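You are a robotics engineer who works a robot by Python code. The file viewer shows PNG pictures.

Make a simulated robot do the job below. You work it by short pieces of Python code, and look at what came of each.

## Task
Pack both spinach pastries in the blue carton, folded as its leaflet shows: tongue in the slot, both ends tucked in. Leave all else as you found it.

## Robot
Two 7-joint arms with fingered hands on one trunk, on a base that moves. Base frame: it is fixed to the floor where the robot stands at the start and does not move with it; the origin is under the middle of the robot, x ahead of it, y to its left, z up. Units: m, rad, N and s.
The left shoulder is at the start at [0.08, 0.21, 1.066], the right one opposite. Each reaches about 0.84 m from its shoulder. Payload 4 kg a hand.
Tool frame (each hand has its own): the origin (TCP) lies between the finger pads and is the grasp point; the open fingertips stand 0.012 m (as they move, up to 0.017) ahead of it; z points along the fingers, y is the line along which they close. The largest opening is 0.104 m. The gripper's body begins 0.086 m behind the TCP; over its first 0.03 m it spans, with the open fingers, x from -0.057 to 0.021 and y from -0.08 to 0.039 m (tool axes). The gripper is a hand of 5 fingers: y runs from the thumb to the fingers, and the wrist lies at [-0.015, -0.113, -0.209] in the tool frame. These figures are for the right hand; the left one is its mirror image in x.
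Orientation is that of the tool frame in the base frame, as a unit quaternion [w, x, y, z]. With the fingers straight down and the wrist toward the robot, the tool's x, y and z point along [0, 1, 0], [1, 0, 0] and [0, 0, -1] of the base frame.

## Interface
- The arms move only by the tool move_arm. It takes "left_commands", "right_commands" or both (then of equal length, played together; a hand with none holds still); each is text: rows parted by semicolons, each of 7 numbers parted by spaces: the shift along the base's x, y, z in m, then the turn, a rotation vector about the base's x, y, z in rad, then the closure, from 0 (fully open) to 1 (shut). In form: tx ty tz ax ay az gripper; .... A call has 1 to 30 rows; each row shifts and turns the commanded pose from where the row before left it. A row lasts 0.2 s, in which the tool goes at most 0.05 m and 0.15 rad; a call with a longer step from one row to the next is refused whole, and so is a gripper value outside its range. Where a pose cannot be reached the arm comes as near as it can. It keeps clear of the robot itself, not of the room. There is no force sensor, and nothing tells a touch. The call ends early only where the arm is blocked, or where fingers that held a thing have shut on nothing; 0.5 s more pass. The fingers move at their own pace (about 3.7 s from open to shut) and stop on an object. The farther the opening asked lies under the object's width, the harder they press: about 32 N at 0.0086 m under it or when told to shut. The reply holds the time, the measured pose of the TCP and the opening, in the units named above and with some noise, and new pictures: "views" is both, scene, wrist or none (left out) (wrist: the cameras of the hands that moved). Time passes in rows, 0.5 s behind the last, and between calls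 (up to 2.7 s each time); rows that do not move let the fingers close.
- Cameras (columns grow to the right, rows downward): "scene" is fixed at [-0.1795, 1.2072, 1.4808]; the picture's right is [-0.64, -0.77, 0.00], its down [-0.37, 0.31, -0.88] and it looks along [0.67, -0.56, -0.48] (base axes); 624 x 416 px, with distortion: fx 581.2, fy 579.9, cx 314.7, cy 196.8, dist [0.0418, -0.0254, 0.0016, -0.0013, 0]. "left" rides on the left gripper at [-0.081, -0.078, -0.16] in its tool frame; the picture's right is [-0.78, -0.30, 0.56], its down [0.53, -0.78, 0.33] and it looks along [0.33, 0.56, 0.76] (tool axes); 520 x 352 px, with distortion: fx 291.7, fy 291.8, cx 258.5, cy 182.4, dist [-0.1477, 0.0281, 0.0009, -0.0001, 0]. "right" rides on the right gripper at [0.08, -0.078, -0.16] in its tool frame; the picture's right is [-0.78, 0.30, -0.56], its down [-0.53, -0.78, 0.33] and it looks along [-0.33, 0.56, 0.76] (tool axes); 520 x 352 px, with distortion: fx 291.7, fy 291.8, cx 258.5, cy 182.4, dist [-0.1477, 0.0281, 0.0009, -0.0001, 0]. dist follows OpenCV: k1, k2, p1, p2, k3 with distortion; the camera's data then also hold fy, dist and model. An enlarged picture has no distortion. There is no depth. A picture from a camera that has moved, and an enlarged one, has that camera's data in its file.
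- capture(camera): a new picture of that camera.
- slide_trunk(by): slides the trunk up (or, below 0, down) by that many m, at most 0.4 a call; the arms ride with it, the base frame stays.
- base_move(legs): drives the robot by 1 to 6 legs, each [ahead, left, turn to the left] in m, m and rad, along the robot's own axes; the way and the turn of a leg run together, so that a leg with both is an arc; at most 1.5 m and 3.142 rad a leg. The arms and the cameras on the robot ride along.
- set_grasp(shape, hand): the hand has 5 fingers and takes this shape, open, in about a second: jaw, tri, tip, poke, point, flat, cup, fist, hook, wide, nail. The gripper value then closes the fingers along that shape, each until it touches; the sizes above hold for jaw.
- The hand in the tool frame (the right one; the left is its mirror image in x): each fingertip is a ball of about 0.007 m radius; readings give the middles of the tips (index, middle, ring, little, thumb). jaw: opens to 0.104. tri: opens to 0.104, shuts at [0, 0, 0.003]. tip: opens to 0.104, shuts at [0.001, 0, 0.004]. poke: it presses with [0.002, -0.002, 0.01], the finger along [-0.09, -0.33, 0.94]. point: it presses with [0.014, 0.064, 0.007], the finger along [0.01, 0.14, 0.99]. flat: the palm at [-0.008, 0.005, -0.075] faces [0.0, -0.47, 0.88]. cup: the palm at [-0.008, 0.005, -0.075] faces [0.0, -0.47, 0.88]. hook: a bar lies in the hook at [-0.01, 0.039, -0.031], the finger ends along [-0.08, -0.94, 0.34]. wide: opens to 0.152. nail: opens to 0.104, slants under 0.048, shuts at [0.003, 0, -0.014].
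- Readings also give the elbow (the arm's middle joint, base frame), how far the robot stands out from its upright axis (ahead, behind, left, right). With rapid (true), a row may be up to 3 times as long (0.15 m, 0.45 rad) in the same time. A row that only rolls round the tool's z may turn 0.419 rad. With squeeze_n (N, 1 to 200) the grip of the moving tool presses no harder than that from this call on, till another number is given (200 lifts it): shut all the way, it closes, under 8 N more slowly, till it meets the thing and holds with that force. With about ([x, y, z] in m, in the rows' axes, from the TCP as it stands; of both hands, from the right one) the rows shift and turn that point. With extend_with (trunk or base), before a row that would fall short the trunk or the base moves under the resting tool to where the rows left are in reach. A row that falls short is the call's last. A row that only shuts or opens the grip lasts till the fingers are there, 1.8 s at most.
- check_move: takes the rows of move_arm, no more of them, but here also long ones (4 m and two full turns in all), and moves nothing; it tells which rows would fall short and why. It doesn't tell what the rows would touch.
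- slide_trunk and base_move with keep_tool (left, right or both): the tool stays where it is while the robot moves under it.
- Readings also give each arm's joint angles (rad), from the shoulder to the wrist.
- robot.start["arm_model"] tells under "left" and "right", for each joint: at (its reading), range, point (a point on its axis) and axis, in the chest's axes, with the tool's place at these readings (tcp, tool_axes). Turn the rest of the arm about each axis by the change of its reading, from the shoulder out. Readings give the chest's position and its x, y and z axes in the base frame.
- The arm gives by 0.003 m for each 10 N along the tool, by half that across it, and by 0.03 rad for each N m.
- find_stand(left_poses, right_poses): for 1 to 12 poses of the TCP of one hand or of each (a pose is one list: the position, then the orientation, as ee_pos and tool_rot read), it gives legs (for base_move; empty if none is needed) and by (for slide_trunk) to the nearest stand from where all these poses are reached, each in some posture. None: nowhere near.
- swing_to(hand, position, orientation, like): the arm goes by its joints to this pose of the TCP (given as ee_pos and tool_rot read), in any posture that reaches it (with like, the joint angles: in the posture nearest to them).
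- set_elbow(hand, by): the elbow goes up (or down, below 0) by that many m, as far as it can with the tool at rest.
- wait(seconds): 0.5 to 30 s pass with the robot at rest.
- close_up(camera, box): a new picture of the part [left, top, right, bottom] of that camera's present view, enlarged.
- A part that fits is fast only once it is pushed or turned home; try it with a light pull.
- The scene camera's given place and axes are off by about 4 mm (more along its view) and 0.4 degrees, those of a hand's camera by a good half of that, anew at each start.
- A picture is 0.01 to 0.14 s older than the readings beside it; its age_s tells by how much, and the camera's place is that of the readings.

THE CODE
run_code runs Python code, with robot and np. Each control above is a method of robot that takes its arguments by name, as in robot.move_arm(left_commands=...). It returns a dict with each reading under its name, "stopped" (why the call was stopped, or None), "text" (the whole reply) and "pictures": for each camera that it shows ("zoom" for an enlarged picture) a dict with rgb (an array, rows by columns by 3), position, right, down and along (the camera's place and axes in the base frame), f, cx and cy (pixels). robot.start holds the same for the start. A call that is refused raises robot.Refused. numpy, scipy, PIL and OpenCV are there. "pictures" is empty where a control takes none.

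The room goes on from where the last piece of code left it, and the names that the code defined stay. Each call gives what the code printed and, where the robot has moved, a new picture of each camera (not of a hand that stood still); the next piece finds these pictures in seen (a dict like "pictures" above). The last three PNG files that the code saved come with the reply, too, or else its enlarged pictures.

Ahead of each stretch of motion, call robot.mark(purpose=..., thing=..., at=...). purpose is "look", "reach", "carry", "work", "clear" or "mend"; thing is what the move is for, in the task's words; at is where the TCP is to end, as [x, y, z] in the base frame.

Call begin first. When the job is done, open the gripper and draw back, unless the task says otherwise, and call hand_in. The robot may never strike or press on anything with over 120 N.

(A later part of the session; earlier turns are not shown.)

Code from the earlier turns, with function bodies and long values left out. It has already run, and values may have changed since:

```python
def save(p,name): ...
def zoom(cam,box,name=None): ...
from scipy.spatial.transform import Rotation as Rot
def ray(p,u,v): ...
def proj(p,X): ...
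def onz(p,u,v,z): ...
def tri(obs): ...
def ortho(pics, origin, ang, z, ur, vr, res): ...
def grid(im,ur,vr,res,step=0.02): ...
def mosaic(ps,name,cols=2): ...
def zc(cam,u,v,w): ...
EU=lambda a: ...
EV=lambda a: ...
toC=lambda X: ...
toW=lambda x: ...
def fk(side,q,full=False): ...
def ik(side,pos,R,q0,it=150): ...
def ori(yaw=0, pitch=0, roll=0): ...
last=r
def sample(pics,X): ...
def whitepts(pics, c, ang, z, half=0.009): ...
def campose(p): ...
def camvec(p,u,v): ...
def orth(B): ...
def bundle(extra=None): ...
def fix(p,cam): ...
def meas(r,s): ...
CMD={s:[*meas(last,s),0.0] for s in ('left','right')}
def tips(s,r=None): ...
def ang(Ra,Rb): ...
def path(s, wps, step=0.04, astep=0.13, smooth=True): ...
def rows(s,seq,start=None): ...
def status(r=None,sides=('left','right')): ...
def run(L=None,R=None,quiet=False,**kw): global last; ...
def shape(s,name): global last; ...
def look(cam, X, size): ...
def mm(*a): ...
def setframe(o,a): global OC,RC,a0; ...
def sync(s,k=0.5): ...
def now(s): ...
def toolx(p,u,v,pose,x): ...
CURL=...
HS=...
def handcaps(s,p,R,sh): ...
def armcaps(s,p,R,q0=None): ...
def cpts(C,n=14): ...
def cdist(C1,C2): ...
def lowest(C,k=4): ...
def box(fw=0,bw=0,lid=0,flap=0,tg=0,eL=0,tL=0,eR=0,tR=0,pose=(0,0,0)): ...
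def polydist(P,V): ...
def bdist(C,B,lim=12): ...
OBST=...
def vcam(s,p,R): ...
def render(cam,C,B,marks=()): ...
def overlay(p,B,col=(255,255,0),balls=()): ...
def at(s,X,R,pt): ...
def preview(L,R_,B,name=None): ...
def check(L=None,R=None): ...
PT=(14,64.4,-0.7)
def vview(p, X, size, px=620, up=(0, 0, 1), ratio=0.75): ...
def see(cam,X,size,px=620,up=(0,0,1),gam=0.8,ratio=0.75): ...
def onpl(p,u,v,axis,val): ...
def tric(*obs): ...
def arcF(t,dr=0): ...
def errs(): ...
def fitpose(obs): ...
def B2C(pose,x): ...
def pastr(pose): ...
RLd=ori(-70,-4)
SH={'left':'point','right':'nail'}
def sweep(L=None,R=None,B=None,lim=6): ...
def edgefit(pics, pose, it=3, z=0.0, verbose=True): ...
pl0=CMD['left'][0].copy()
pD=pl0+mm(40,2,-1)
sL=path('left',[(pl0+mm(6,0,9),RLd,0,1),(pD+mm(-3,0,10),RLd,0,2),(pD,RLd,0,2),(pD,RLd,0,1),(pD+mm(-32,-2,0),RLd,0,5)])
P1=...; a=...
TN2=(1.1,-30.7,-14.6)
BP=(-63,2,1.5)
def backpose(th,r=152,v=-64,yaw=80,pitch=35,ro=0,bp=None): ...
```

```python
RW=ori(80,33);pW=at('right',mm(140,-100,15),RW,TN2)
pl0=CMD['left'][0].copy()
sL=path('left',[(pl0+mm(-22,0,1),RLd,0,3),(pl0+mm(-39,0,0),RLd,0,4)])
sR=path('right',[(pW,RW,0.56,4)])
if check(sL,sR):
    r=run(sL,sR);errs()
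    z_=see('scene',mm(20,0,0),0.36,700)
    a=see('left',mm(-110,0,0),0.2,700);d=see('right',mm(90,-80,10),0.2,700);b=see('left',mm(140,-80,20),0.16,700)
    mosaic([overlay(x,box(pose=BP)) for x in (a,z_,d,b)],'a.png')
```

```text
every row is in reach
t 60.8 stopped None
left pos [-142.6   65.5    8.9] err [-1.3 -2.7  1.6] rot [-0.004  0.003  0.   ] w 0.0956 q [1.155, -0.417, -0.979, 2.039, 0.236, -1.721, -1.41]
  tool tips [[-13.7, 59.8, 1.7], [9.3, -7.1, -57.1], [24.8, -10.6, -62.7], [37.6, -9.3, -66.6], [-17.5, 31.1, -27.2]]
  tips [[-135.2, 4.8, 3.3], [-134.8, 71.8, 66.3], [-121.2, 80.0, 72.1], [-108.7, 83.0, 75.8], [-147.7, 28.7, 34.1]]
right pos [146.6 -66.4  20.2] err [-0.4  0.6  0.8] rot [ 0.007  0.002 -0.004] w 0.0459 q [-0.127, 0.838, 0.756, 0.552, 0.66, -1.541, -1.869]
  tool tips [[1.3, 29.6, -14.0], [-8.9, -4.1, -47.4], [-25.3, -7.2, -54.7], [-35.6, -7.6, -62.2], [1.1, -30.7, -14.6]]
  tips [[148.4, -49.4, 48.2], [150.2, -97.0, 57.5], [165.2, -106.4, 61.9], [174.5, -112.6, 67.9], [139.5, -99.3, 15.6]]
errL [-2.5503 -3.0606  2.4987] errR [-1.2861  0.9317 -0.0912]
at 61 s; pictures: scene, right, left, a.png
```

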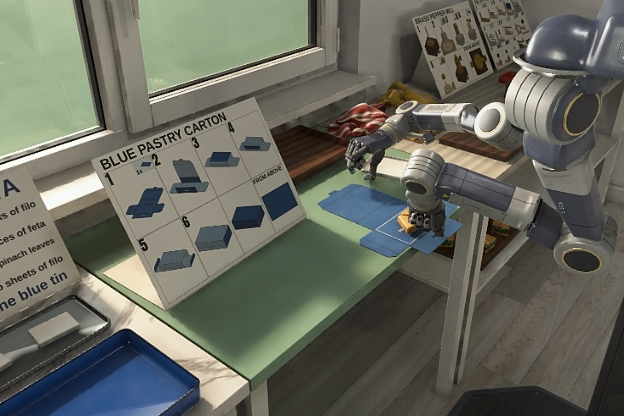

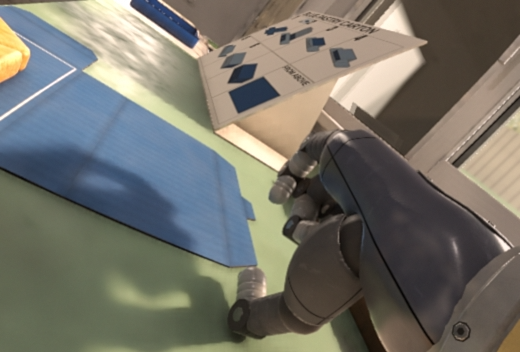

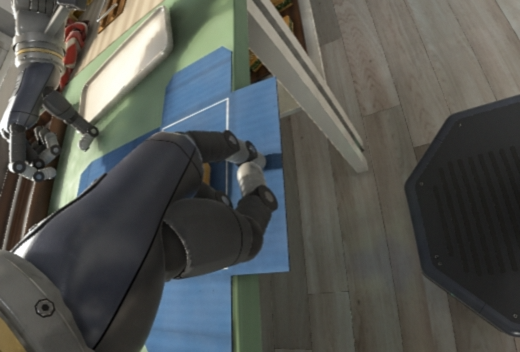

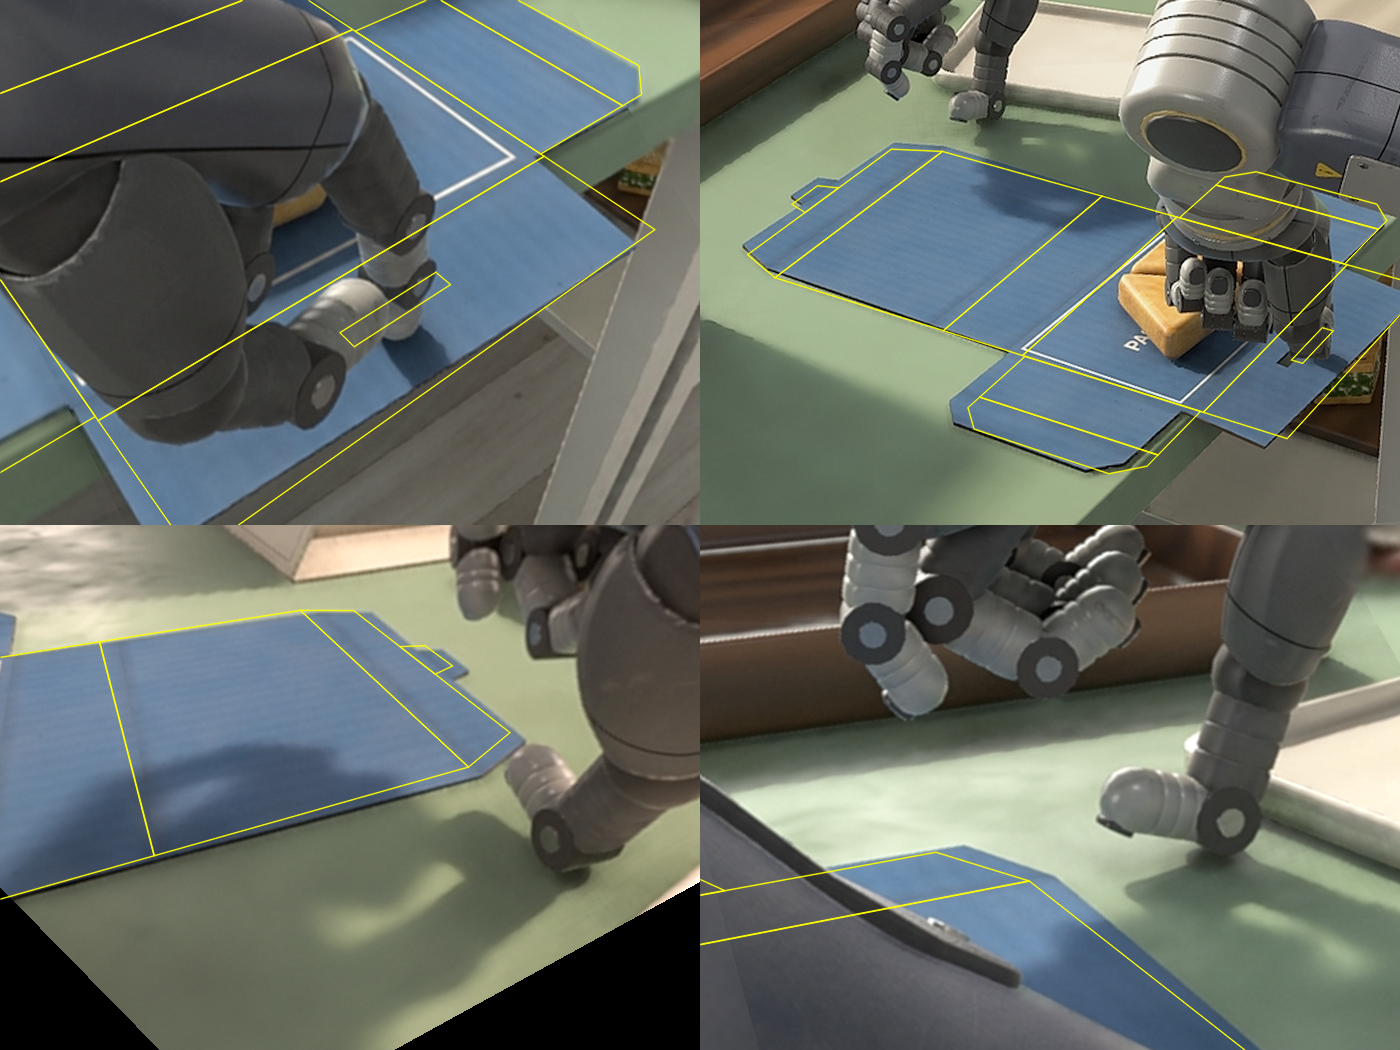

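```python
P2=edgefit([look('scene',mm(-58,0,0),0.22)],(-58,2,0))
pl0=CMD['left'][0].copy()
r=run(path('left',[(pl0+mm(1,0,-6),RLd,0,4)]));errs()
z_=see('scene',mm(20,0,0),0.36,700)
a=see('scene',mm(-120,70,0),0.12,700);d=see('right',mm(90,-80,10),0.2,700);b=see('left',mm(-120,-40,0),0.2,700)
mosaic([overlay(x,box(-18,pose=P2)) for x in (a,z_,d,b)],'a.png')
```

```text
pose [-58.05   3.58  -0.76] n 26 nv 15 res 0.03
t 61.9 stopped None
left pos [-142.6   65.1    5.1] err [-2.3 -3.1  3.8] rot [-0.008  0.003 -0.004] w 0.0956 q [1.155, -0.412, -0.976, 2.018, 0.243, -1.707, -1.417]
  tool tips [[-14.5, 63.5, 0.3], [9.3, -7.1, -57.1], [24.8, -10.6, -62.7], [37.6, -9.3, -66.6], [-17.5, 31.1, -27.2]]
  tips [[-134.9, 0.6, 0.9], [-134.7, 71.6, 62.5], [-121.2, 79.8, 68.2], [-108.6, 82.7, 72.0], [-147.9, 28.4, 30.4]]
errL [-3.1563 -4.4925  2.1816] errR [-1.4574  1.0548 -0.1006]
at 62 s; pictures: scene, left, a.png
```

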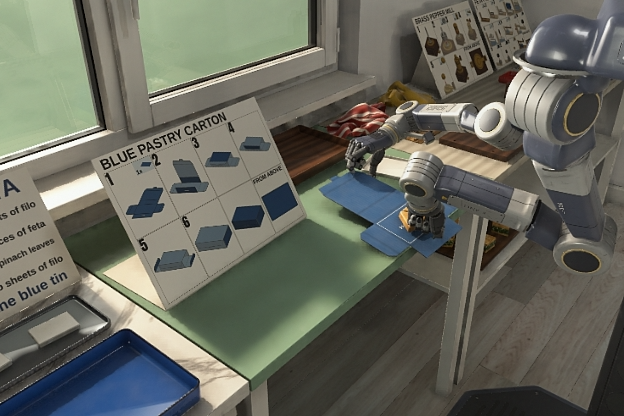

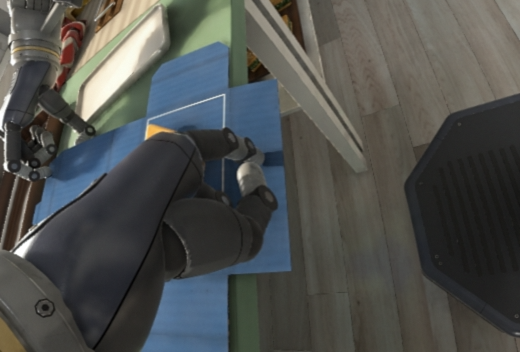

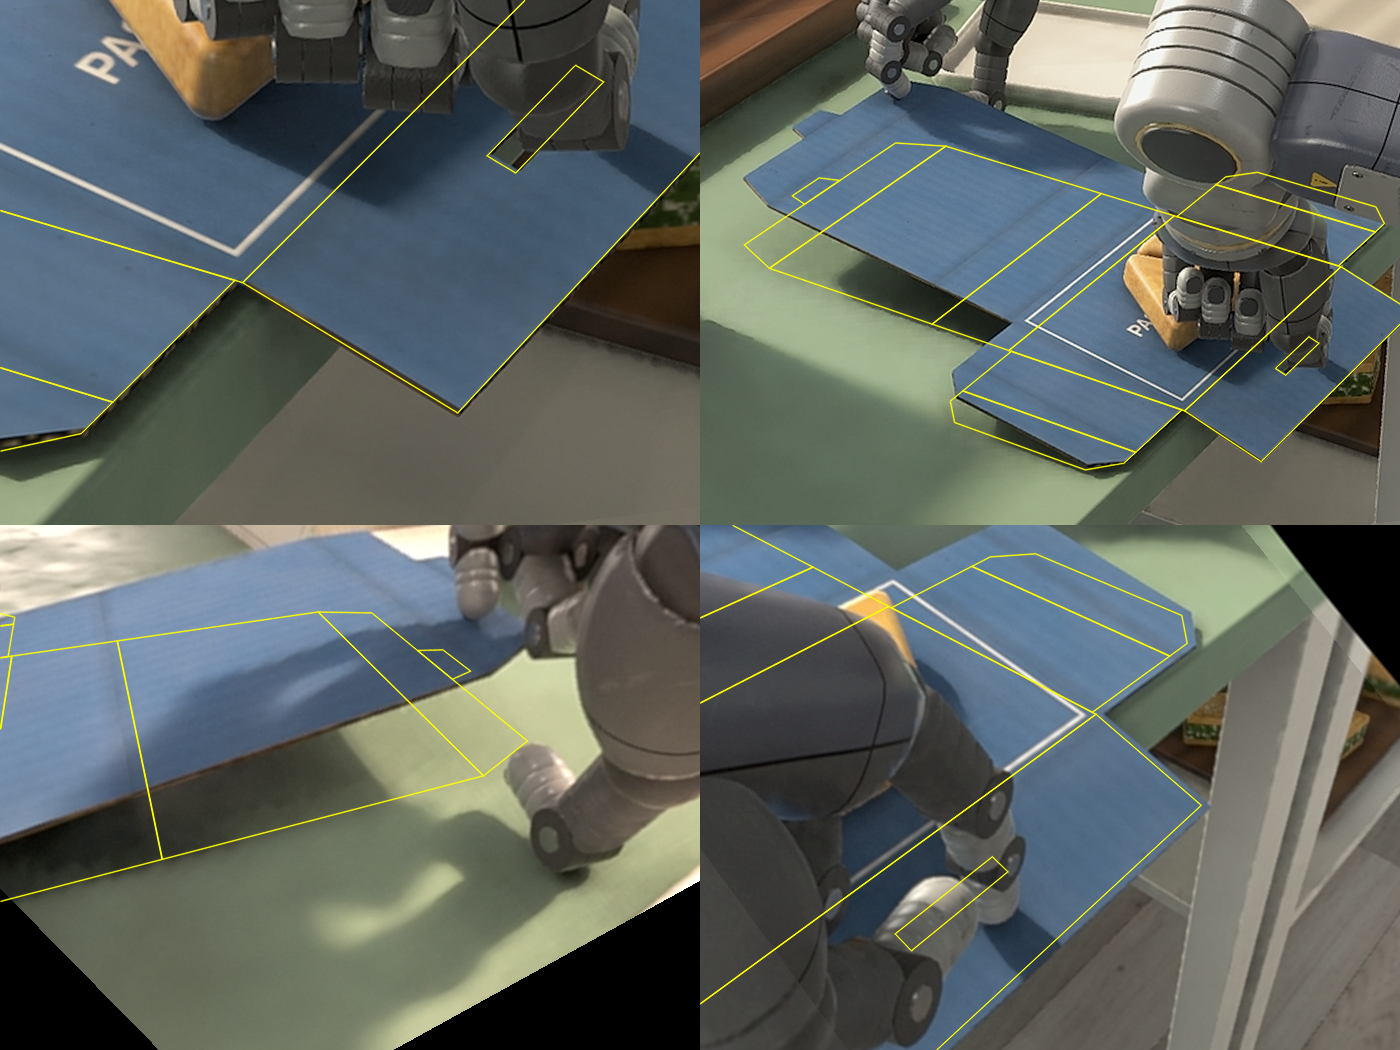

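```python
BP=(-58,3.5,-0.8)
pU,RU=backpose(11,r=148,v=-63,yaw=80,pitch=33)
robot.mark(purpose='reach',thing='back wall and lid of the blue carton',at=toW(pU).tolist())
pl0=CMD['left'][0].copy();pr0=CMD['right'][0].copy()
LOFF=mm(1.5,2.5,0)
RLh=ori(-90,14);pLh=at('left',B2C(BP,(10,49,7)),RLh,PT)+LOFF
sR=path('right',[(pr0+mm(0,3,4),RW,0.56,1),(pU,RU,0.56,4)])
sL=path('left',[(pl0,RLd,0,5),(pl0+mm(0,0,5),RLd,0,3),(pl0+mm(0,2,16),RLd,0,2),(pLh+mm(-50,-5,42),ori(-80,5),0,3),(pLh+mm(0,3,22),RLh,0,3),(pLh+mm(0,0,3),RLh,0,2),(pLh+mm(0,0,-6),RLh,0,3)])
sweep(sL,sR,dict(box(0,11,pose=BP),**pastr(BP)))
if check(sL,sR):
    r=run(sL,sR);errs()
    P1=edgefit([look('left',mm(-58,20,0),0.2)],BP)
    a=see('left',mm(-60,30,0),0.22,700);d=see('right',mm(60,-40,10),0.28,700)
    mosaic([overlay(x,box(0,11,pose=P1)) for x in (a,d)],'a.png')
```

```text
0 {'fw': (-7.0, 'l_idx2')}
1 {'fw': (-7.0, 'l_idx2')}
2 {'fw': (-7.0, 'l_idx2')} {'lid': (3.5, 'r_th2'), 'flap': (3.5, 'r_th2')}
3 {'fw': (-7.0, 'l_idx2')} {'lid': (1.9, 'r_th2'), 'flap': (1.7, 'r_th2')}
4 {'fw': (-7.0, 'l_idx2')} {'lid': (-2.3, 'r_th1'), 'flap': (-2.2, 'r_th1')}
5 {'fw': (-6.9, 'l_idx2')} {'lid': (-2.3, 'r_th1'), 'flap': (-2.2, 'r_th1')}
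6 {'fw': (-7.3, 'l_idx2')} {'lid': (-2.3, 'r_th1'), 'flap': (-2.2, 'r_th1')}
7 {'fw': (-4.8, 'l_idx2')} {'lid': (-2.3, 'r_th1'), 'flap': (-2.2, 'r_th1')}
8 {'fw': (0.0, 'l_idx2')} {'lid': (-2.3, 'r_th1'), 'flap': (-2.2, 'r_th1')}
9 {'lid': (-2.3, 'r_th1'), 'flap': (-2.2, 'r_th1')}
10 {'lid': (-2.3, 'r_th1'), 'flap': (-2.2, 'r_th1')}
11 {'lid': (-2.3, 'r_th1'), 'flap': (-2.2, 'r_th1')}
12 {'lid': (-2.3, 'r_th1'), 'flap': (-2.2, 'r_th1')}
13 {'lid': (-2.3, 'r_th1'), 'flap': (-2.2, 'r_th1')}
14 {'lid': (-2.3, 'r_th1'), 'flap': (-2.2, 'r_th1')}
15 {'lid': (-2.3, 'r_th1'), 'flap': (-2.2, 'r_th1')}
16 {'lid': (-2.3, 'r_th1'), 'flap': (-2.2, 'r_th1')}
17 {'base': (2.7, 'l_idx2')} {'lid': (-2.3, 'r_th1'), 'flap': (-2.2, 'r_th1')}
18 {'base': (-1.7, 'l_idx2')} (-1.7, 'l_idx2') {'lid': (-2.3, 'r_th1'), 'flap': (-2.2, 'r_th1')}
19 {'base': (-5.0, 'l_idx2'), 'eL': (4.2, 'l_mid1'), 'tL': (5.3, 'l_mid1')} (-5.0, 'l_idx2') {'lid': (-2.3, 'r_th1'), 'flap': (-2.2, 'r_th1')}
20 {'base': (-6.3, 'l_idx2'), 'eL': (2.9, 'l_mid1'), 'tL': (4.1, 'l_mid1')} (-6.3, 'l_idx2') {'lid': (-2.3, 'r_th1'), 'flap': (-2.2, 'r_th1')}
min LR (158.3, 'l_lit0', 'r_idx1', 15) end q {'left': array([ 1.09,  0.63, -1.39,  1.34,  1.51, -1.36, -1.51]), 'right': array([ 0.09,  0.79, -0.24,  0.56,  1.44, -1.28, -1.72])}
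every row is in reach
t 66.6 stopped None
left pos [-33.4 115.1 -12. ] err [-1.5 -2.1  3.3] rot [-0.013  0.002 -0.   ] w 0.0 q [1.018, 0.471, -1.131, 1.363, 1.323, -1.52, -1.524]
  tool tips [[-13.1, 64.0, -1.3], [9.3, -7.1, -57.1], [24.8, -10.6, -62.7], [37.6, -9.3, -66.6], [-17.5, 31.1, -27.2]]
  tips [[-46.4, 53.5, 5.6], [-24.0, 136.5, 41.4], [-8.5, 141.3, 45.9], [4.3, 141.0, 50.0], [-50.8, 91.9, 22.3]]
right pos [143.9 -27.3  23.9] err [-0.7  2.   0.5] rot [ 0.006 -0.    -0.005] w 0.0451 q [-0.227, 0.822, 0.761, 0.602, 0.686, -1.489, -1.824]
  tool tips [[1.3, 29.6, -14.0], [-8.9, -4.1, -47.4], [-25.3, -7.2, -54.7], [-35.6, -7.6, -62.2], [1.3, -29.1, -14.9]]
  tips [[145.7, -10.3, 51.9], [147.5, -57.9, 61.3], [162.4, -67.3, 65.6], [171.8, -73.5, 71.7], [136.9, -59.0, 20.4]]
errL [-1.9035 -2.3657  3.6135] errR [-0.7722  3.1115  0.3242]
pose [-59.24   2.51  -0.45] n 32 nv 14 res 0.03
at 67 s; pictures: scene, right, left, a.png
```

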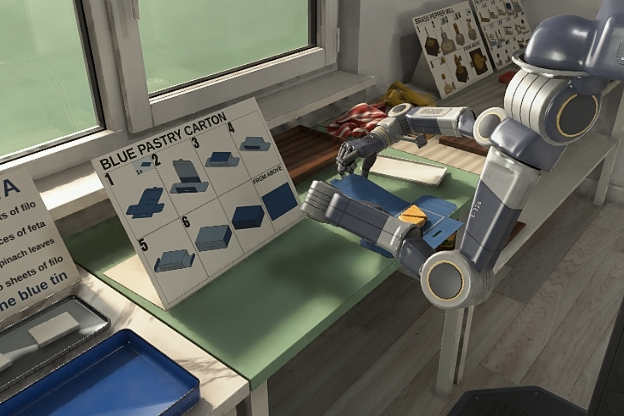

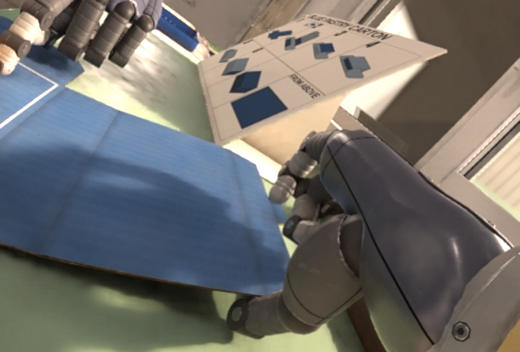

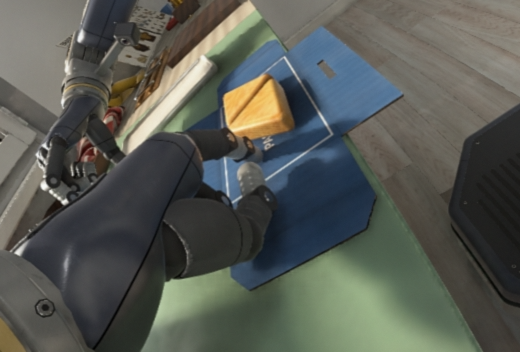

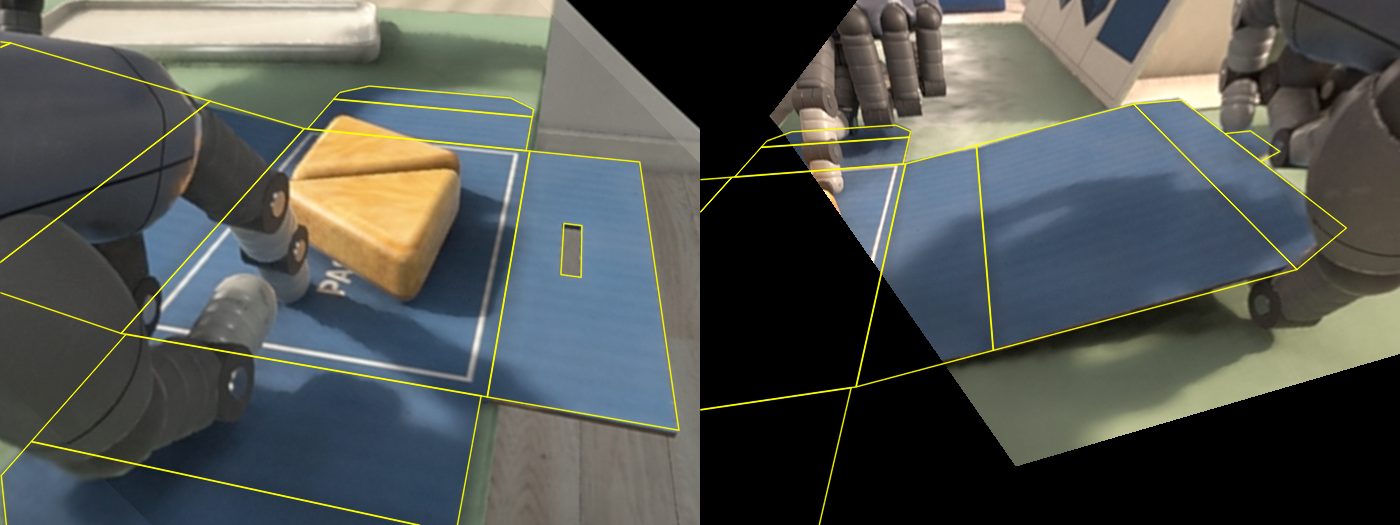

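```python
BP=(-59.2,2.5,-0.45)
def bpz(th,r=148): return backpose(th,r=r,v=-66,yaw=80+8*min(1,(th-11)/90),pitch=33+4*min(1,(th-11)/40),ro=0.25*(th-11))
robot.mark(purpose='work',thing='back wall of the blue carton',at=toW(bpz(110)[0]).tolist())
sR=[(*bpz(t),0.56) for t in (14,20,27,35,43,50,55)]
if check(R=sR):
    r=run(R=sR);errs()
    P1=edgefit([look('left',mm(-58,20,0),0.2)],BP)
    a=see('left',mm(-40,0,30),0.3,700);d=see('right',mm(30,-40,60),0.3,700);z_=see('scene',mm(20,0,60),0.36,700)
    mosaic([overlay(x,box(0,55,pose=P1)) for x in (a,d,z_)],'a.png')
```

```text
every row is in reach
t 68.5 stopped None
right pos [ 84.8 -31.1 123.6] err [-0.8  0.5  0.3] rot [ 0.007  0.    -0.004] w 0.0463 q [-0.457, 0.654, 0.85, 1.223, 0.862, -1.759, -1.703]
  tool tips [[1.3, 29.6, -14.0], [-8.9, -4.1, -47.4], [-25.3, -7.2, -54.7], [-35.6, -7.6, -62.2], [-0.3, -31.9, -14.7]]
  tips [[79.7, -16.1, 152.3], [83.3, -64.0, 159.2], [97.8, -72.6, 166.0], [106.3, -78.6, 173.4], [82.8, -65.2, 115.4]]
errL [-2.2074 -5.1397  3.6243] errR [-0.1104  3.1412 -1.2666]
pose [-60.19   0.51  -0.86] n 29 nv 11 res 0.02
at 68 s; pictures: scene, right, a.png
```

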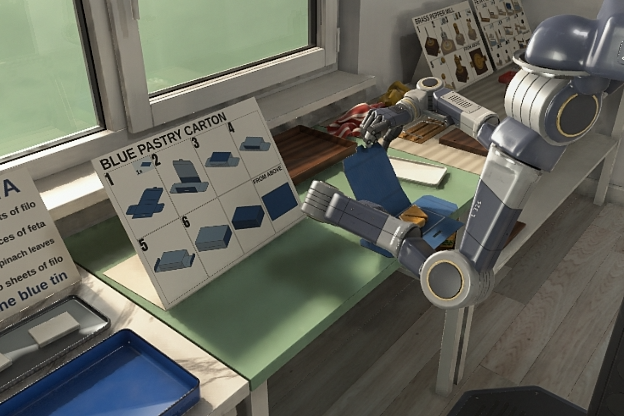

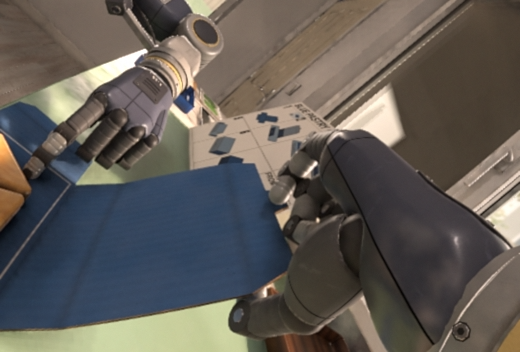

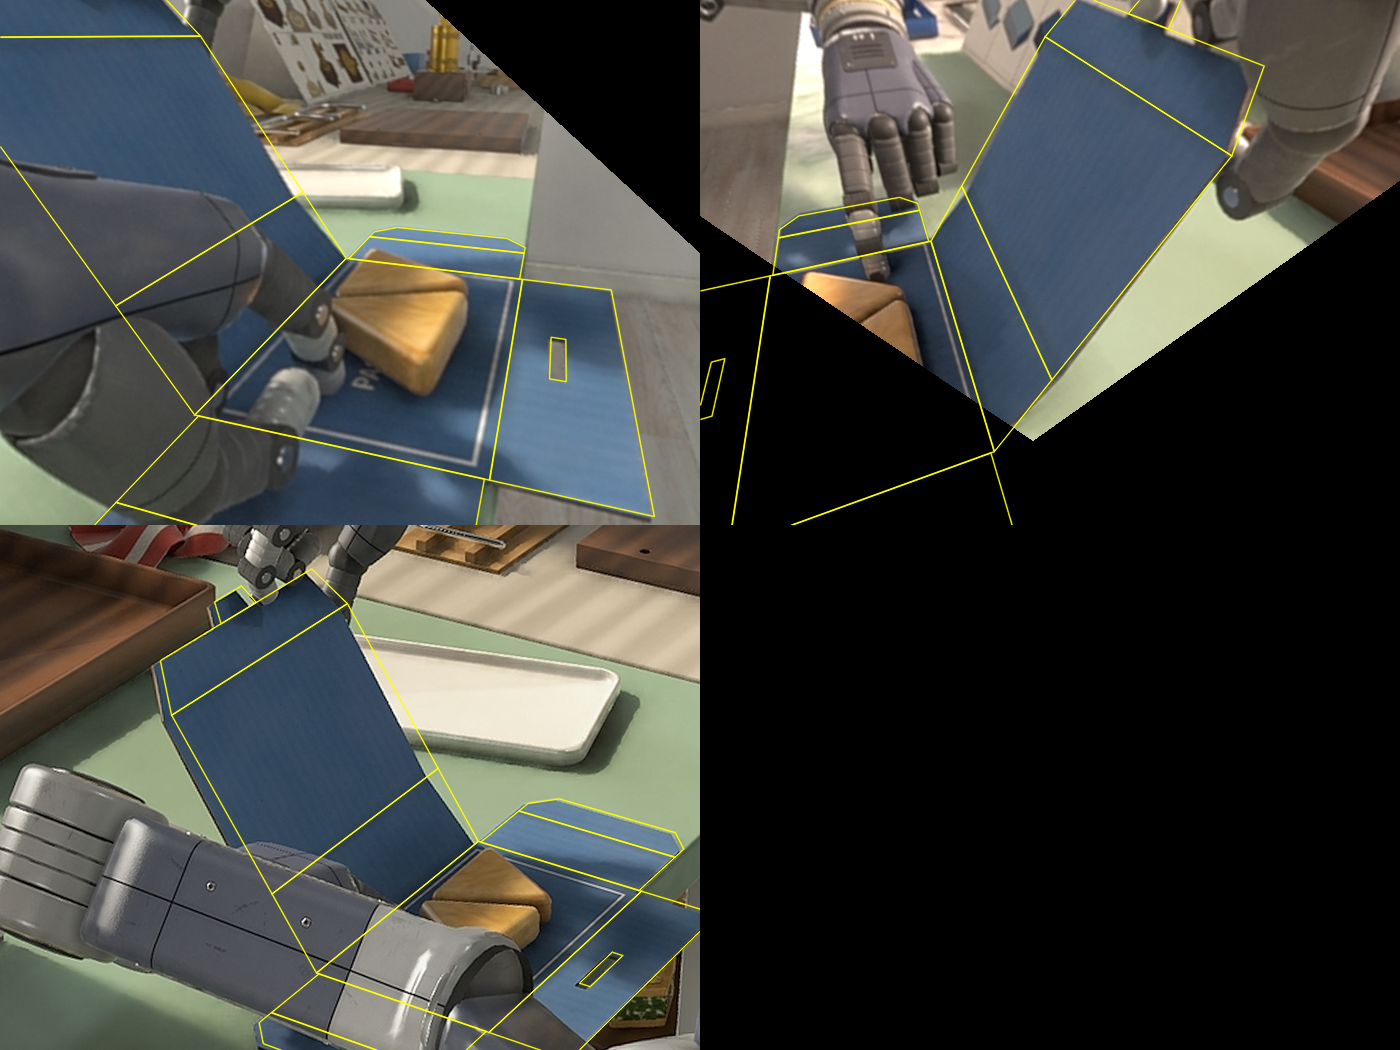

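```python
BP=tuple(P1)
HL=handcaps('left',*now('left'),'point')
for t in (70,90,95,100,105): print(t,bdist(HL,box(0,t,12,pose=BP),8))
sR=[(*bpz(t,147),0.56) for t in (60,68,77,86,94,101,106,108,108,103,95,87,80,76)]
if check(R=sR):
    r=run(R=sR);errs()
    P1=edgefit([look('left',mm(-58,20,0),0.2)],BP)
    a=see('left',mm(-40,0,40),0.3,700);d=see('right',mm(0,-40,90),0.3,700);z_=see('scene',mm(-20,0,70),0.36,700)
    mosaic([overlay(x,box(0,82,pose=P1)) for x in (a,d,z_)],'a.png')
```

```text
70 {'base': (-1.5, 'l_idx2'), 'eL': (6.5, 'l_mid1')}
90 {'base': (-1.5, 'l_idx2'), 'bw': (7.8, 'l_ring0'), 'eL': (6.5, 'l_mid1')}
95 {'base': (-1.5, 'l_idx2'), 'eL': (6.5, 'l_mid1')}
100 {'base': (-1.5, 'l_idx2'), 'eL': (6.5, 'l_mid1')}
105 {'base': (-1.5, 'l_idx2'), 'bw': (7.7, 'l_mid0'), 'lid': (5.8, 'l_idx0'), 'eL': (6.5, 'l_mid1')}
every row is in reach
t 71.7 stopped None
right pos [ 34.  -34.5 149.2] err [-0.6 -0.8  1.4] rot [ 0.003 -0.    -0.002] w 0.0457 q [-0.585, 0.534, 0.915, 1.51, 0.951, -1.84, -1.656]
  tool tips [[1.3, 29.6, -14.0], [-8.9, -4.1, -47.4], [-25.3, -7.2, -54.7], [-35.6, -7.6, -62.2], [1.5, -30.1, -14.3]]
  tips [[25.7, -19.3, 177.1], [30.3, -67.0, 184.9], [44.4, -75.1, 193.2], [52.3, -80.7, 201.4], [32.1, -66.9, 141.6]]
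errL [-2.3383 -5.3482  4.1022] errR [-0.1108 -0.0243  0.5204]
pose [-61.84   1.76  -2.04] n 31 nv 13 res 0.03
at 72 s; pictures: scene, right, left, a.png
```

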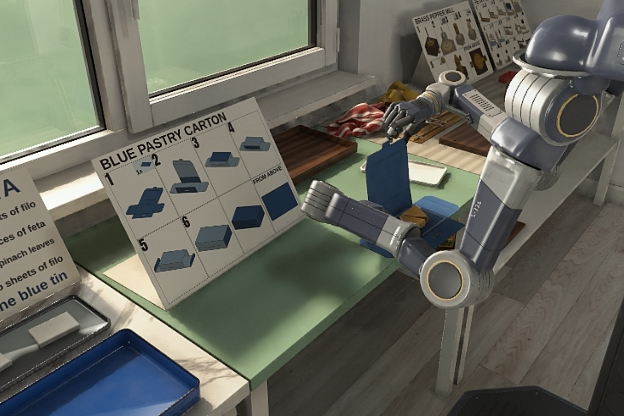

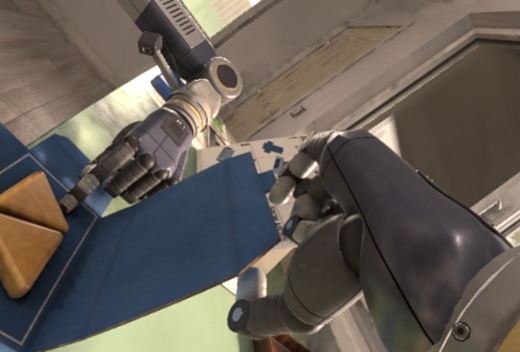

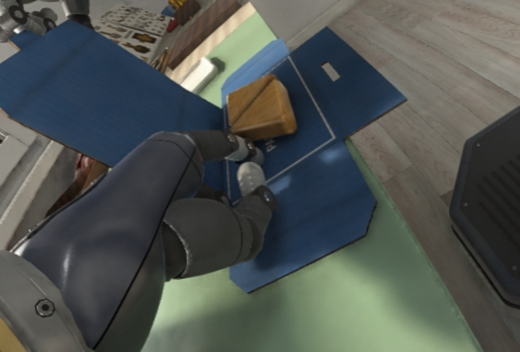

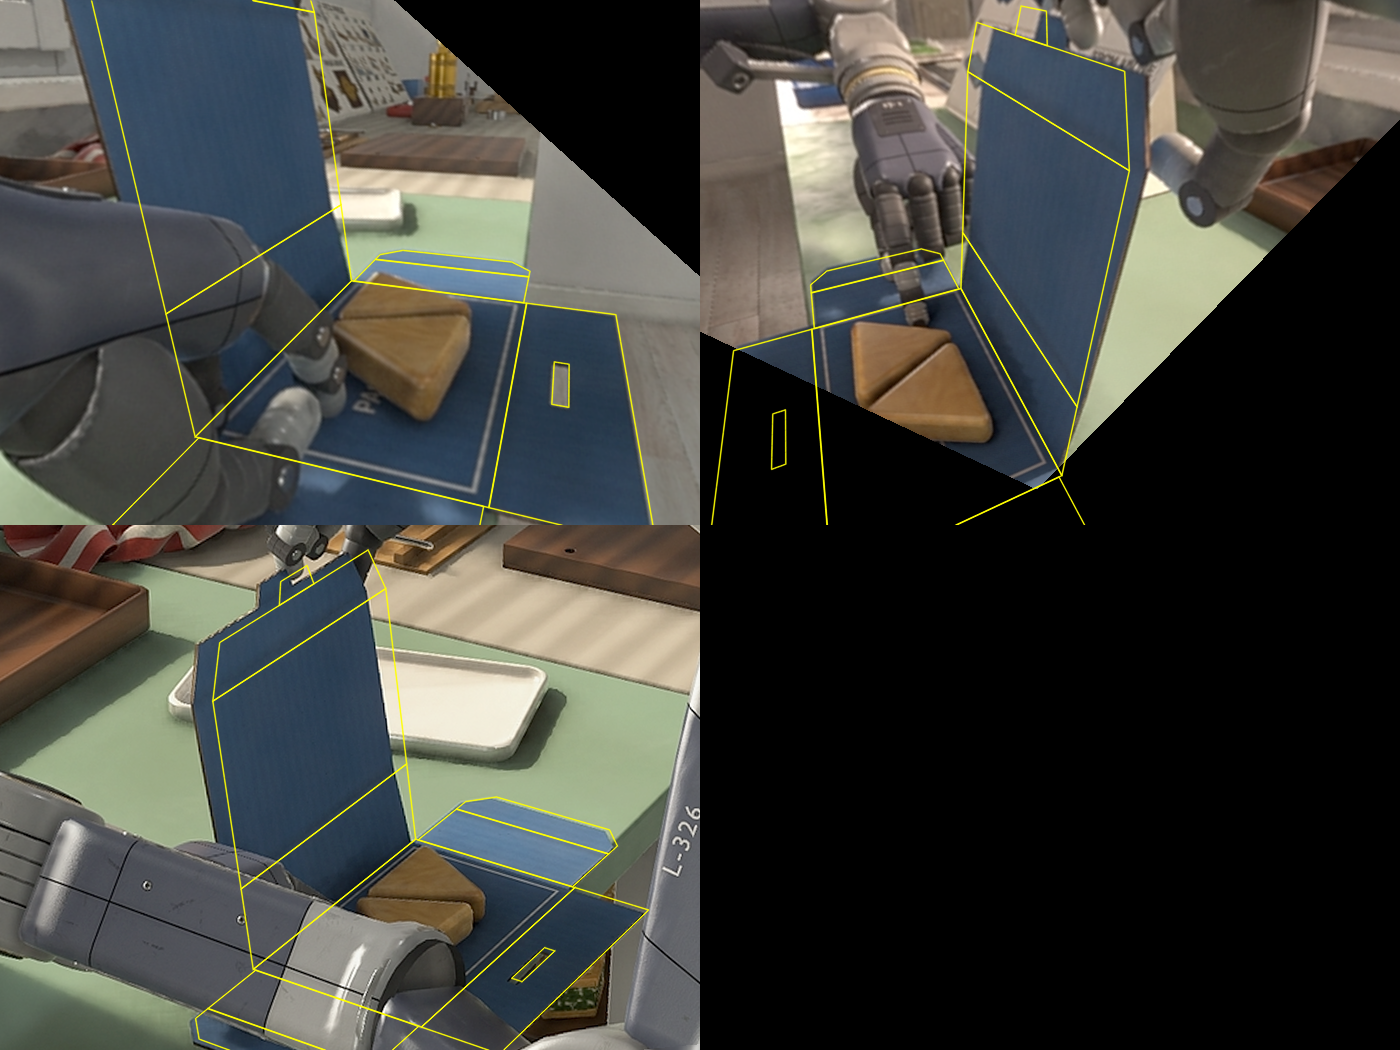

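```python
d=see('right',mm(20,-75,140),0.07,600);e=see('right',mm(0,-78,70),0.16,600,ratio=1.3);a=see('left',mm(20,80,130),0.12,600,ratio=1.3)
mosaic([d,overlay(e,box(0,75,3,pose=P1)),overlay(a,box(0,75,3,pose=P1))],'a.png',3)
```

```text
at 72 s; pictures: a.png
```

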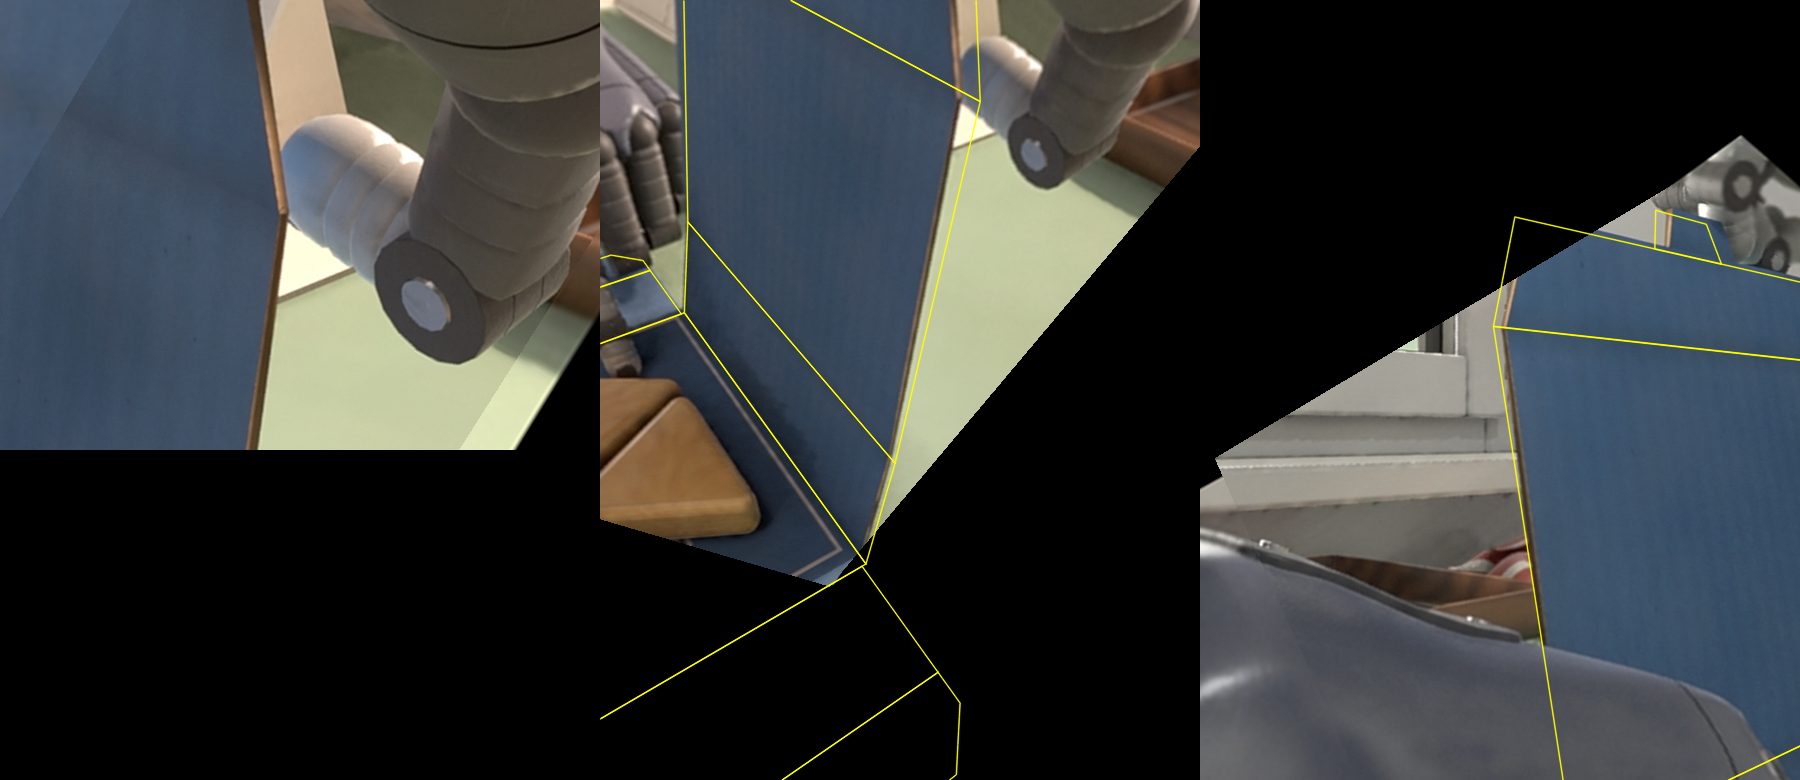

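```python
BP=tuple(P1)
RF=ori(45,38)
def fpz(th,r,v=15,R=None):
    t=np.radians(th);c=B2C(BP,(-49.5-r*np.cos(t)-9.5*np.sin(t),v,r*np.sin(t)-9.5*np.cos(t)));R=RF if R is None else R
    return at('right',c,R,TN2),R
pr0,Rr0=CMD['right'][0].copy(),CMD['right'][1].copy()
pF=fpz(-5,36)[0]
sR=path('right',[(pr0+mm(2,-45,6),Rr0,0.56,2),(pr0+mm(-20,-100,0),ori(75,30),0.56,3),(mm(-120,-95,60),ori(55,33),0.56,4),(pF+mm(-22,-14,14),RF,0.56,4),(pF+mm(-19,-8,0),RF,0.56,1),(pF,RF,0.56,2)])
sweep(None,sR,dict(box(0,76,4,pose=BP),**pastr(BP)))
ths=[(2,36),(12,36),(24,35.5),(36,35),(48,34.5),(60,34),(72,34),(84,34),(96,34),(106,34),(112,34)]
sF=[(*fpz(t,r_),0.56) for t,r_ in ths]
sweep(None,sF,lambda i:dict(box(ths[i][0],76,4,pose=BP),**pastr(BP)))
check(R=sR+sF)
```

```text
0 {'base': (-6.3, 'l_idx2'), 'eL': (2.9, 'l_mid1'), 'tL': (3.2, 'l_mid1')} (-6.3, 'l_idx2')
1 {'base': (-6.3, 'l_idx2'), 'eL': (2.9, 'l_mid1'), 'tL': (3.2, 'l_mid1')} (-6.3, 'l_idx2')
2 {'base': (-6.3, 'l_idx2'), 'eL': (2.9, 'l_mid1'), 'tL': (3.2, 'l_mid1')} (-6.3, 'l_idx2')
3 {'base': (-6.3, 'l_idx2'), 'eL': (2.9, 'l_mid1'), 'tL': (3.2, 'l_mid1')} (-6.3, 'l_idx2')
4 {'base': (-6.3, 'l_idx2'), 'eL': (2.9, 'l_mid1'), 'tL': (3.2, 'l_mid1')} (-6.3, 'l_idx2')
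5 {'base': (-6.3, 'l_idx2'), 'eL': (2.9, 'l_mid1'), 'tL': (3.2, 'l_mid1')} (-6.3, 'l_idx2')
6 {'base': (-6.3, 'l_idx2'), 'eL': (2.9, 'l_mid1'), 'tL': (3.2, 'l_mid1')} (-6.3, 'l_idx2')
7 {'base': (-6.3, 'l_idx2'), 'eL': (2.9, 'l_mid1'), 'tL': (3.2, 'l_mid1')} (-6.3, 'l_idx2')
8 {'base': (-6.3, 'l_idx2'), 'eL': (2.9, 'l_mid1'), 'tL': (3.2, 'l_mid1')} (-6.3, 'l_idx2')
9 {'base': (-6.3, 'l_idx2'), 'eL': (2.9, 'l_mid1'), 'tL': (3.2, 'l_mid1')} (-6.3, 'l_idx2')
10 {'base': (-6.3, 'l_idx2'), 'eL': (2.9, 'l_mid1'), 'tL': (3.2, 'l_mid1')} (-6.3, 'l_idx2')
11 {'base': (-6.3, 'l_idx2'), 'eL': (2.9, 'l_mid1'), 'tL': (3.2, 'l_mid1')} (-6.3, 'l_idx2')
12 {'base': (-6.3, 'l_idx2'), 'eL': (2.9, 'l_mid1'), 'tL': (3.2, 'l_mid1')} (-6.3, 'l_idx2')
13 {'base': (-6.3, 'l_idx2'), 'eL': (2.9, 'l_mid1'), 'tL': (3.2, 'l_mid1')} (-6.3, 'l_idx2') {'fw': (4.9, 'r_th2')}
14 {'base': (-6.3, 'l_idx2'), 'eL': (2.9, 'l_mid1'), 'tL': (3.2, 'l_mid1')} (-6.3, 'l_idx2')
15 {'base': (-6.3, 'l_idx2'), 'eL': (2.9, 'l_mid1'), 'tL': (3.2, 'l_mid1')} (-6.3, 'l_idx2') {'fw': (5.0, 'r_th2')}
16 {'base': (-6.3, 'l_idx2'), 'eL': (2.9, 'l_mid1'), 'tL': (3.2, 'l_mid1')} (-6.3, 'l_idx2') {'fw': (-0.6, 'r_th1')}
min LR (45.0, 'l_idx0', 'r_idx1', 16) end q {'left': array([ 1.09,  0.63, -1.4 ,  1.34,  1.52, -1.36, -1.51]), 'right': array([-0.21, -0.47, -0.32,  1.73,  1.48, -0.23, -1.7 ])}
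0 {'base': (-6.3, 'l_idx2'), 'eL': (2.9, 'l_mid1'), 'tL': (3.2, 'l_mid1')} (-6.3, 'l_idx2') {'fw': (0.1, 'r_th1')}
1 {'base': (-6.3, 'l_idx2'), 'eL': (2.9, 'l_mid1'), 'tL': (3.2, 'l_mid1')} (-6.3, 'l_idx2') {'fw': (1.5, 'r_th2')}
2 {'base': (-6.3, 'l_idx2'), 'eL': (2.9, 'l_mid1'), 'tL': (3.2, 'l_mid1')} (-6.3, 'l_idx2') {'fw': (1.5, 'r_th2')}
3 {'base': (-6.3, 'l_idx2'), 'eL': (2.9, 'l_mid1'), 'tL': (3.2, 'l_mid1')} (-6.3, 'l_idx2') {'fw': (1.5, 'r_th2')}
4 {'base': (-6.3, 'l_idx2'), 'eL': (2.9, 'l_mid1'), 'tL': (3.2, 'l_mid1')} (-6.3, 'l_idx2') {'fw': (1.5, 'r_th2')}
5 {'base': (-6.3, 'l_idx2'), 'eL': (2.9, 'l_mid1'), 'tL': (3.2, 'l_mid1')} (-6.3, 'l_idx2') {'fw': (1.5, 'r_th2')}
6 {'base': (-6.3, 'l_idx2'), 'eL': (2.9, 'l_mid1'), 'tL': (3.2, 'l_mid1')} (-6.3, 'l_idx2') {'fw': (1.5, 'r_th2')}
7 {'base': (-6.3, 'l_idx2'), 'eL': (2.9, 'l_mid1'), 'tL': (3.2, 'l_mid1')} (-6.3, 'l_idx2') {'fw': (1.5, 'r_th2')}
8 {'base': (-6.3, 'l_idx2'), 'eL': (2.9, 'l_mid1'), 'tL': (3.2, 'l_mid1')} (-6.3, 'l_idx2') {'fw': (1.5, 'r_th2')}
9 {'base': (-6.3, 'l_idx2'), 'eL': (2.9, 'l_mid1'), 'tL': (3.2, 'l_mid1')} (-6.3, 'l_idx2') {'fw': (1.5, 'r_th2')}
10 {'base': (-6.3, 'l_idx2'), 'eL': (2.9, 'l_mid1'), 'tL': (3.2, 'l_mid1')} (-6.3, 'l_idx2') {'fw': (1.5, 'r_th2')}
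min LR (30.6, 'l_idx0', 'r_idx2', 10) end q {'left': array([ 1.09,  0.63, -1.4 ,  1.34,  1.52, -1.36, -1.51]), 'right': array([-0.43, -0.35, -0.15,  1.85,  0.74, -0.28, -0.83])}
every row is in reach
at 72 s; pictures: scene
```

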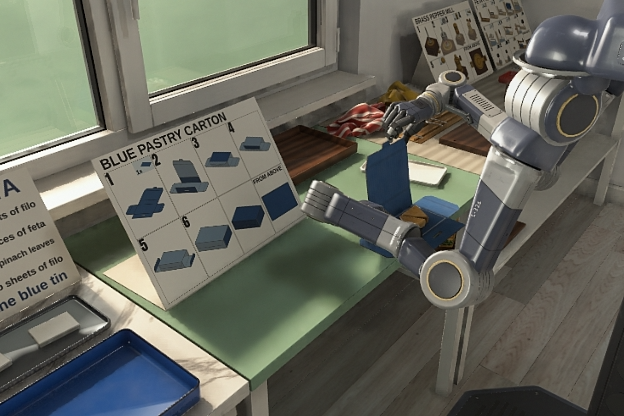

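```python
def sweep(L=None,R=None,B=None,lim=6):
    act={'left':bool(L),'right':bool(R)}
    L=list(L or [(*now('left'),0)]);R=list(R or [(*now('right'),0)]);n=max(len(L),len(R));L+=[L[-1]]*(n-len(L));R+=[R[-1]]*(n-len(R))
    q={s:np.array(last[s+'_joint angles']) for s in CMD};best=(999,)
    for i in range(n):
        C={};msg=[]
        for s,x in (('left',L[i]),('right',R[i])):
            A,inf=armcaps(s,x[0],x[1],q[s]);q[s]=inf[0];H=handcaps(s,x[0],x[1],SH[s]);C[s]=H+A
            if not act[s]: continue
            Bi=(B(i) if callable(B) else B) or {}
            d=dict(bdist(H,Bi,lim),**bdist(C[s],OBST,15))
            if d: msg.append(d)
            if inf[1]>0.002 or inf[2]<0.1: msg.append((s,inf))
            lo=lowest([c for c in C[s] if max(c[1][0],c[2][0])+c[3]>-0.11],1)
            if lo and lo[0][0]<1: msg.append(lo[0])
        d=cdist(C['left'],C['right']);best=min(best,d+(i,))
        if msg: print(i,*msg)
    print('min LR',best,'end q',q)
pF=fpz(-6,39)[0]
robot.mark(purpose='reach',thing='front wall of the blue carton',at=toW(pF).tolist())
sR=path('right',[(pr0+mm(2,-45,6),Rr0,0.56,2),(pr0+mm(-20,-100,0),ori(75,30),0.56,3),(mm(-120,-95,60),ori(55,33),0.56,4),(pF+mm(-22,-14,14),RF,0.56,4),(pF+mm(-19,-8,0),RF,0.56,2),(pF,RF,0.56,2)])
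r=run(R=sR)
if not r['stopped']:
    robot.mark(purpose='work',thing='front wall of the blue carton',at=toW(fpz(112,34)[0]).tolist())
    r=run(R=[(*fpz(t,r_),0.56) for t,r_ in [(2,38),(12,37),(24,36),(36,35.5),(46,35),(52,35)]]);errs()
a=see('left',mm(-90,20,10),0.2,700);d=see('right',mm(-90,30,10),0.2,700)
mosaic([overlay(x,box(50,76,4,pose=P1)) for x in (a,d)],'a.png')
```

```text
t 76.6 stopped None
right pos [-124.2   43.2   -6.1] err [0.1 0.6 0.1] rot [ 0.002 -0.002 -0.002] w 0.0458 q [-0.262, -0.475, -0.304, 1.73, 1.581, -0.201, -1.78]
  tool tips [[1.3, 29.6, -14.0], [-8.9, -4.1, -47.4], [-25.3, -7.2, -54.7], [-35.6, -7.6, -62.2], [1.5, -30.1, -14.3]]
  tips [[-114.7, 54.4, 23.2], [-140.9, 13.9, 28.7], [-134.3, -2.6, 32.5], [-130.5, -13.4, 38.1], [-148.3, 21.3, -13.4]]
t 78.4 stopped None
right pos [-116.8   44.2   29.5] err [-1.2  2.   0.4] rot [ 0.002 -0.002 -0.002] w 0.0445 q [-0.14, -0.496, -0.368, 1.848, 1.115, -0.281, -1.353]
  tool tips [[1.3, 29.6, -14.0], [-8.9, -4.1, -47.4], [-25.3, -7.2, -54.7], [-35.6, -7.6, -62.2], [1.2, -30.0, -15.2]]
  tips [[-107.3, 55.5, 58.8], [-133.5, 15.0, 64.3], [-126.9, -1.6, 68.1], [-123.1, -12.3, 73.7], [-141.0, 21.8, 23.0]]
errL [-2.2164 -4.3322  5.237 ] errR [-1.9181  1.8912 -0.2039]
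at 79 s; pictures: scene, right, a.png
```

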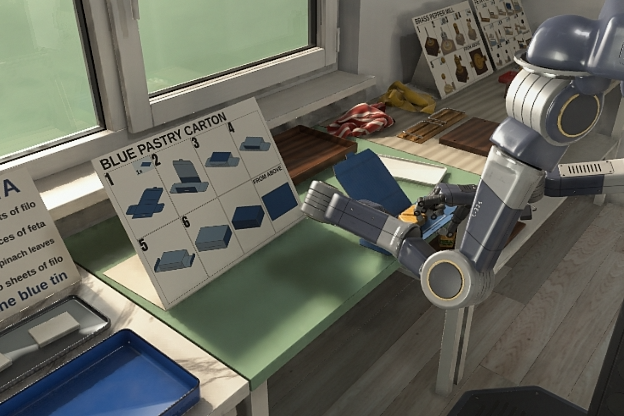

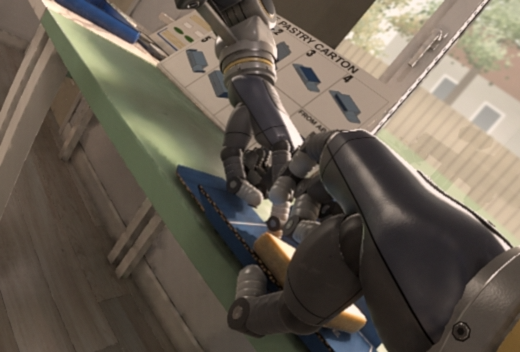

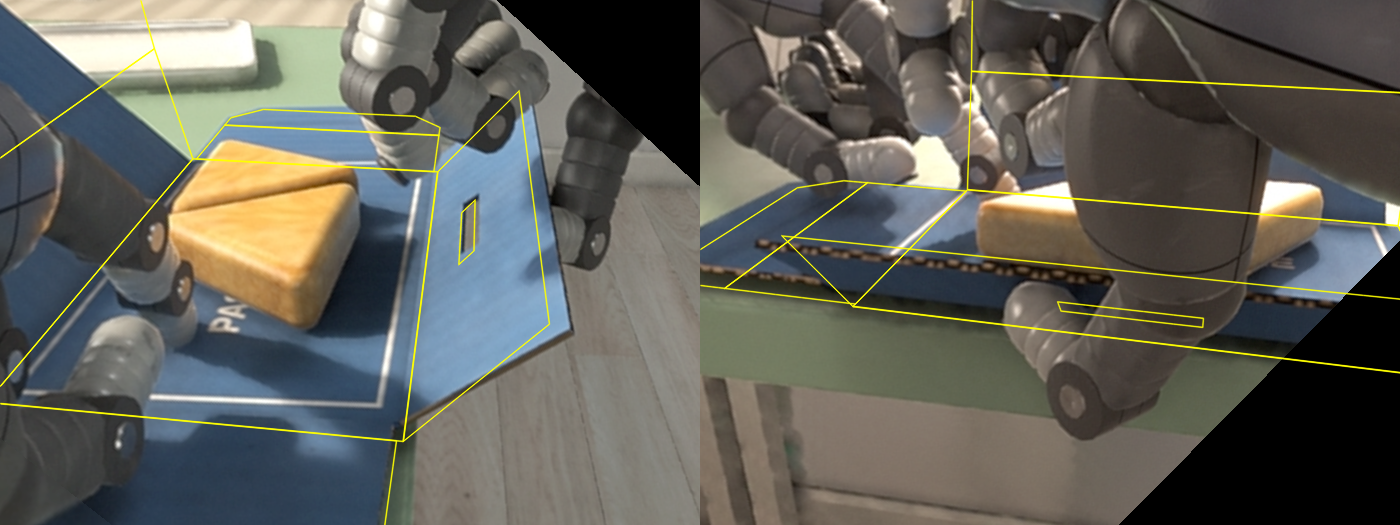

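```python
def cproj(p,X): return proj(p,toW(X))
z_=see('scene',mm(50,0,80),0.26,800);a=see('left',mm(50,0,80),0.26,800)
mosaic([overlay(x,box(42,45,5,pose=P1)) for x in (z_,a)],'a.png')
```

```text
at 79 s; pictures: a.png
```

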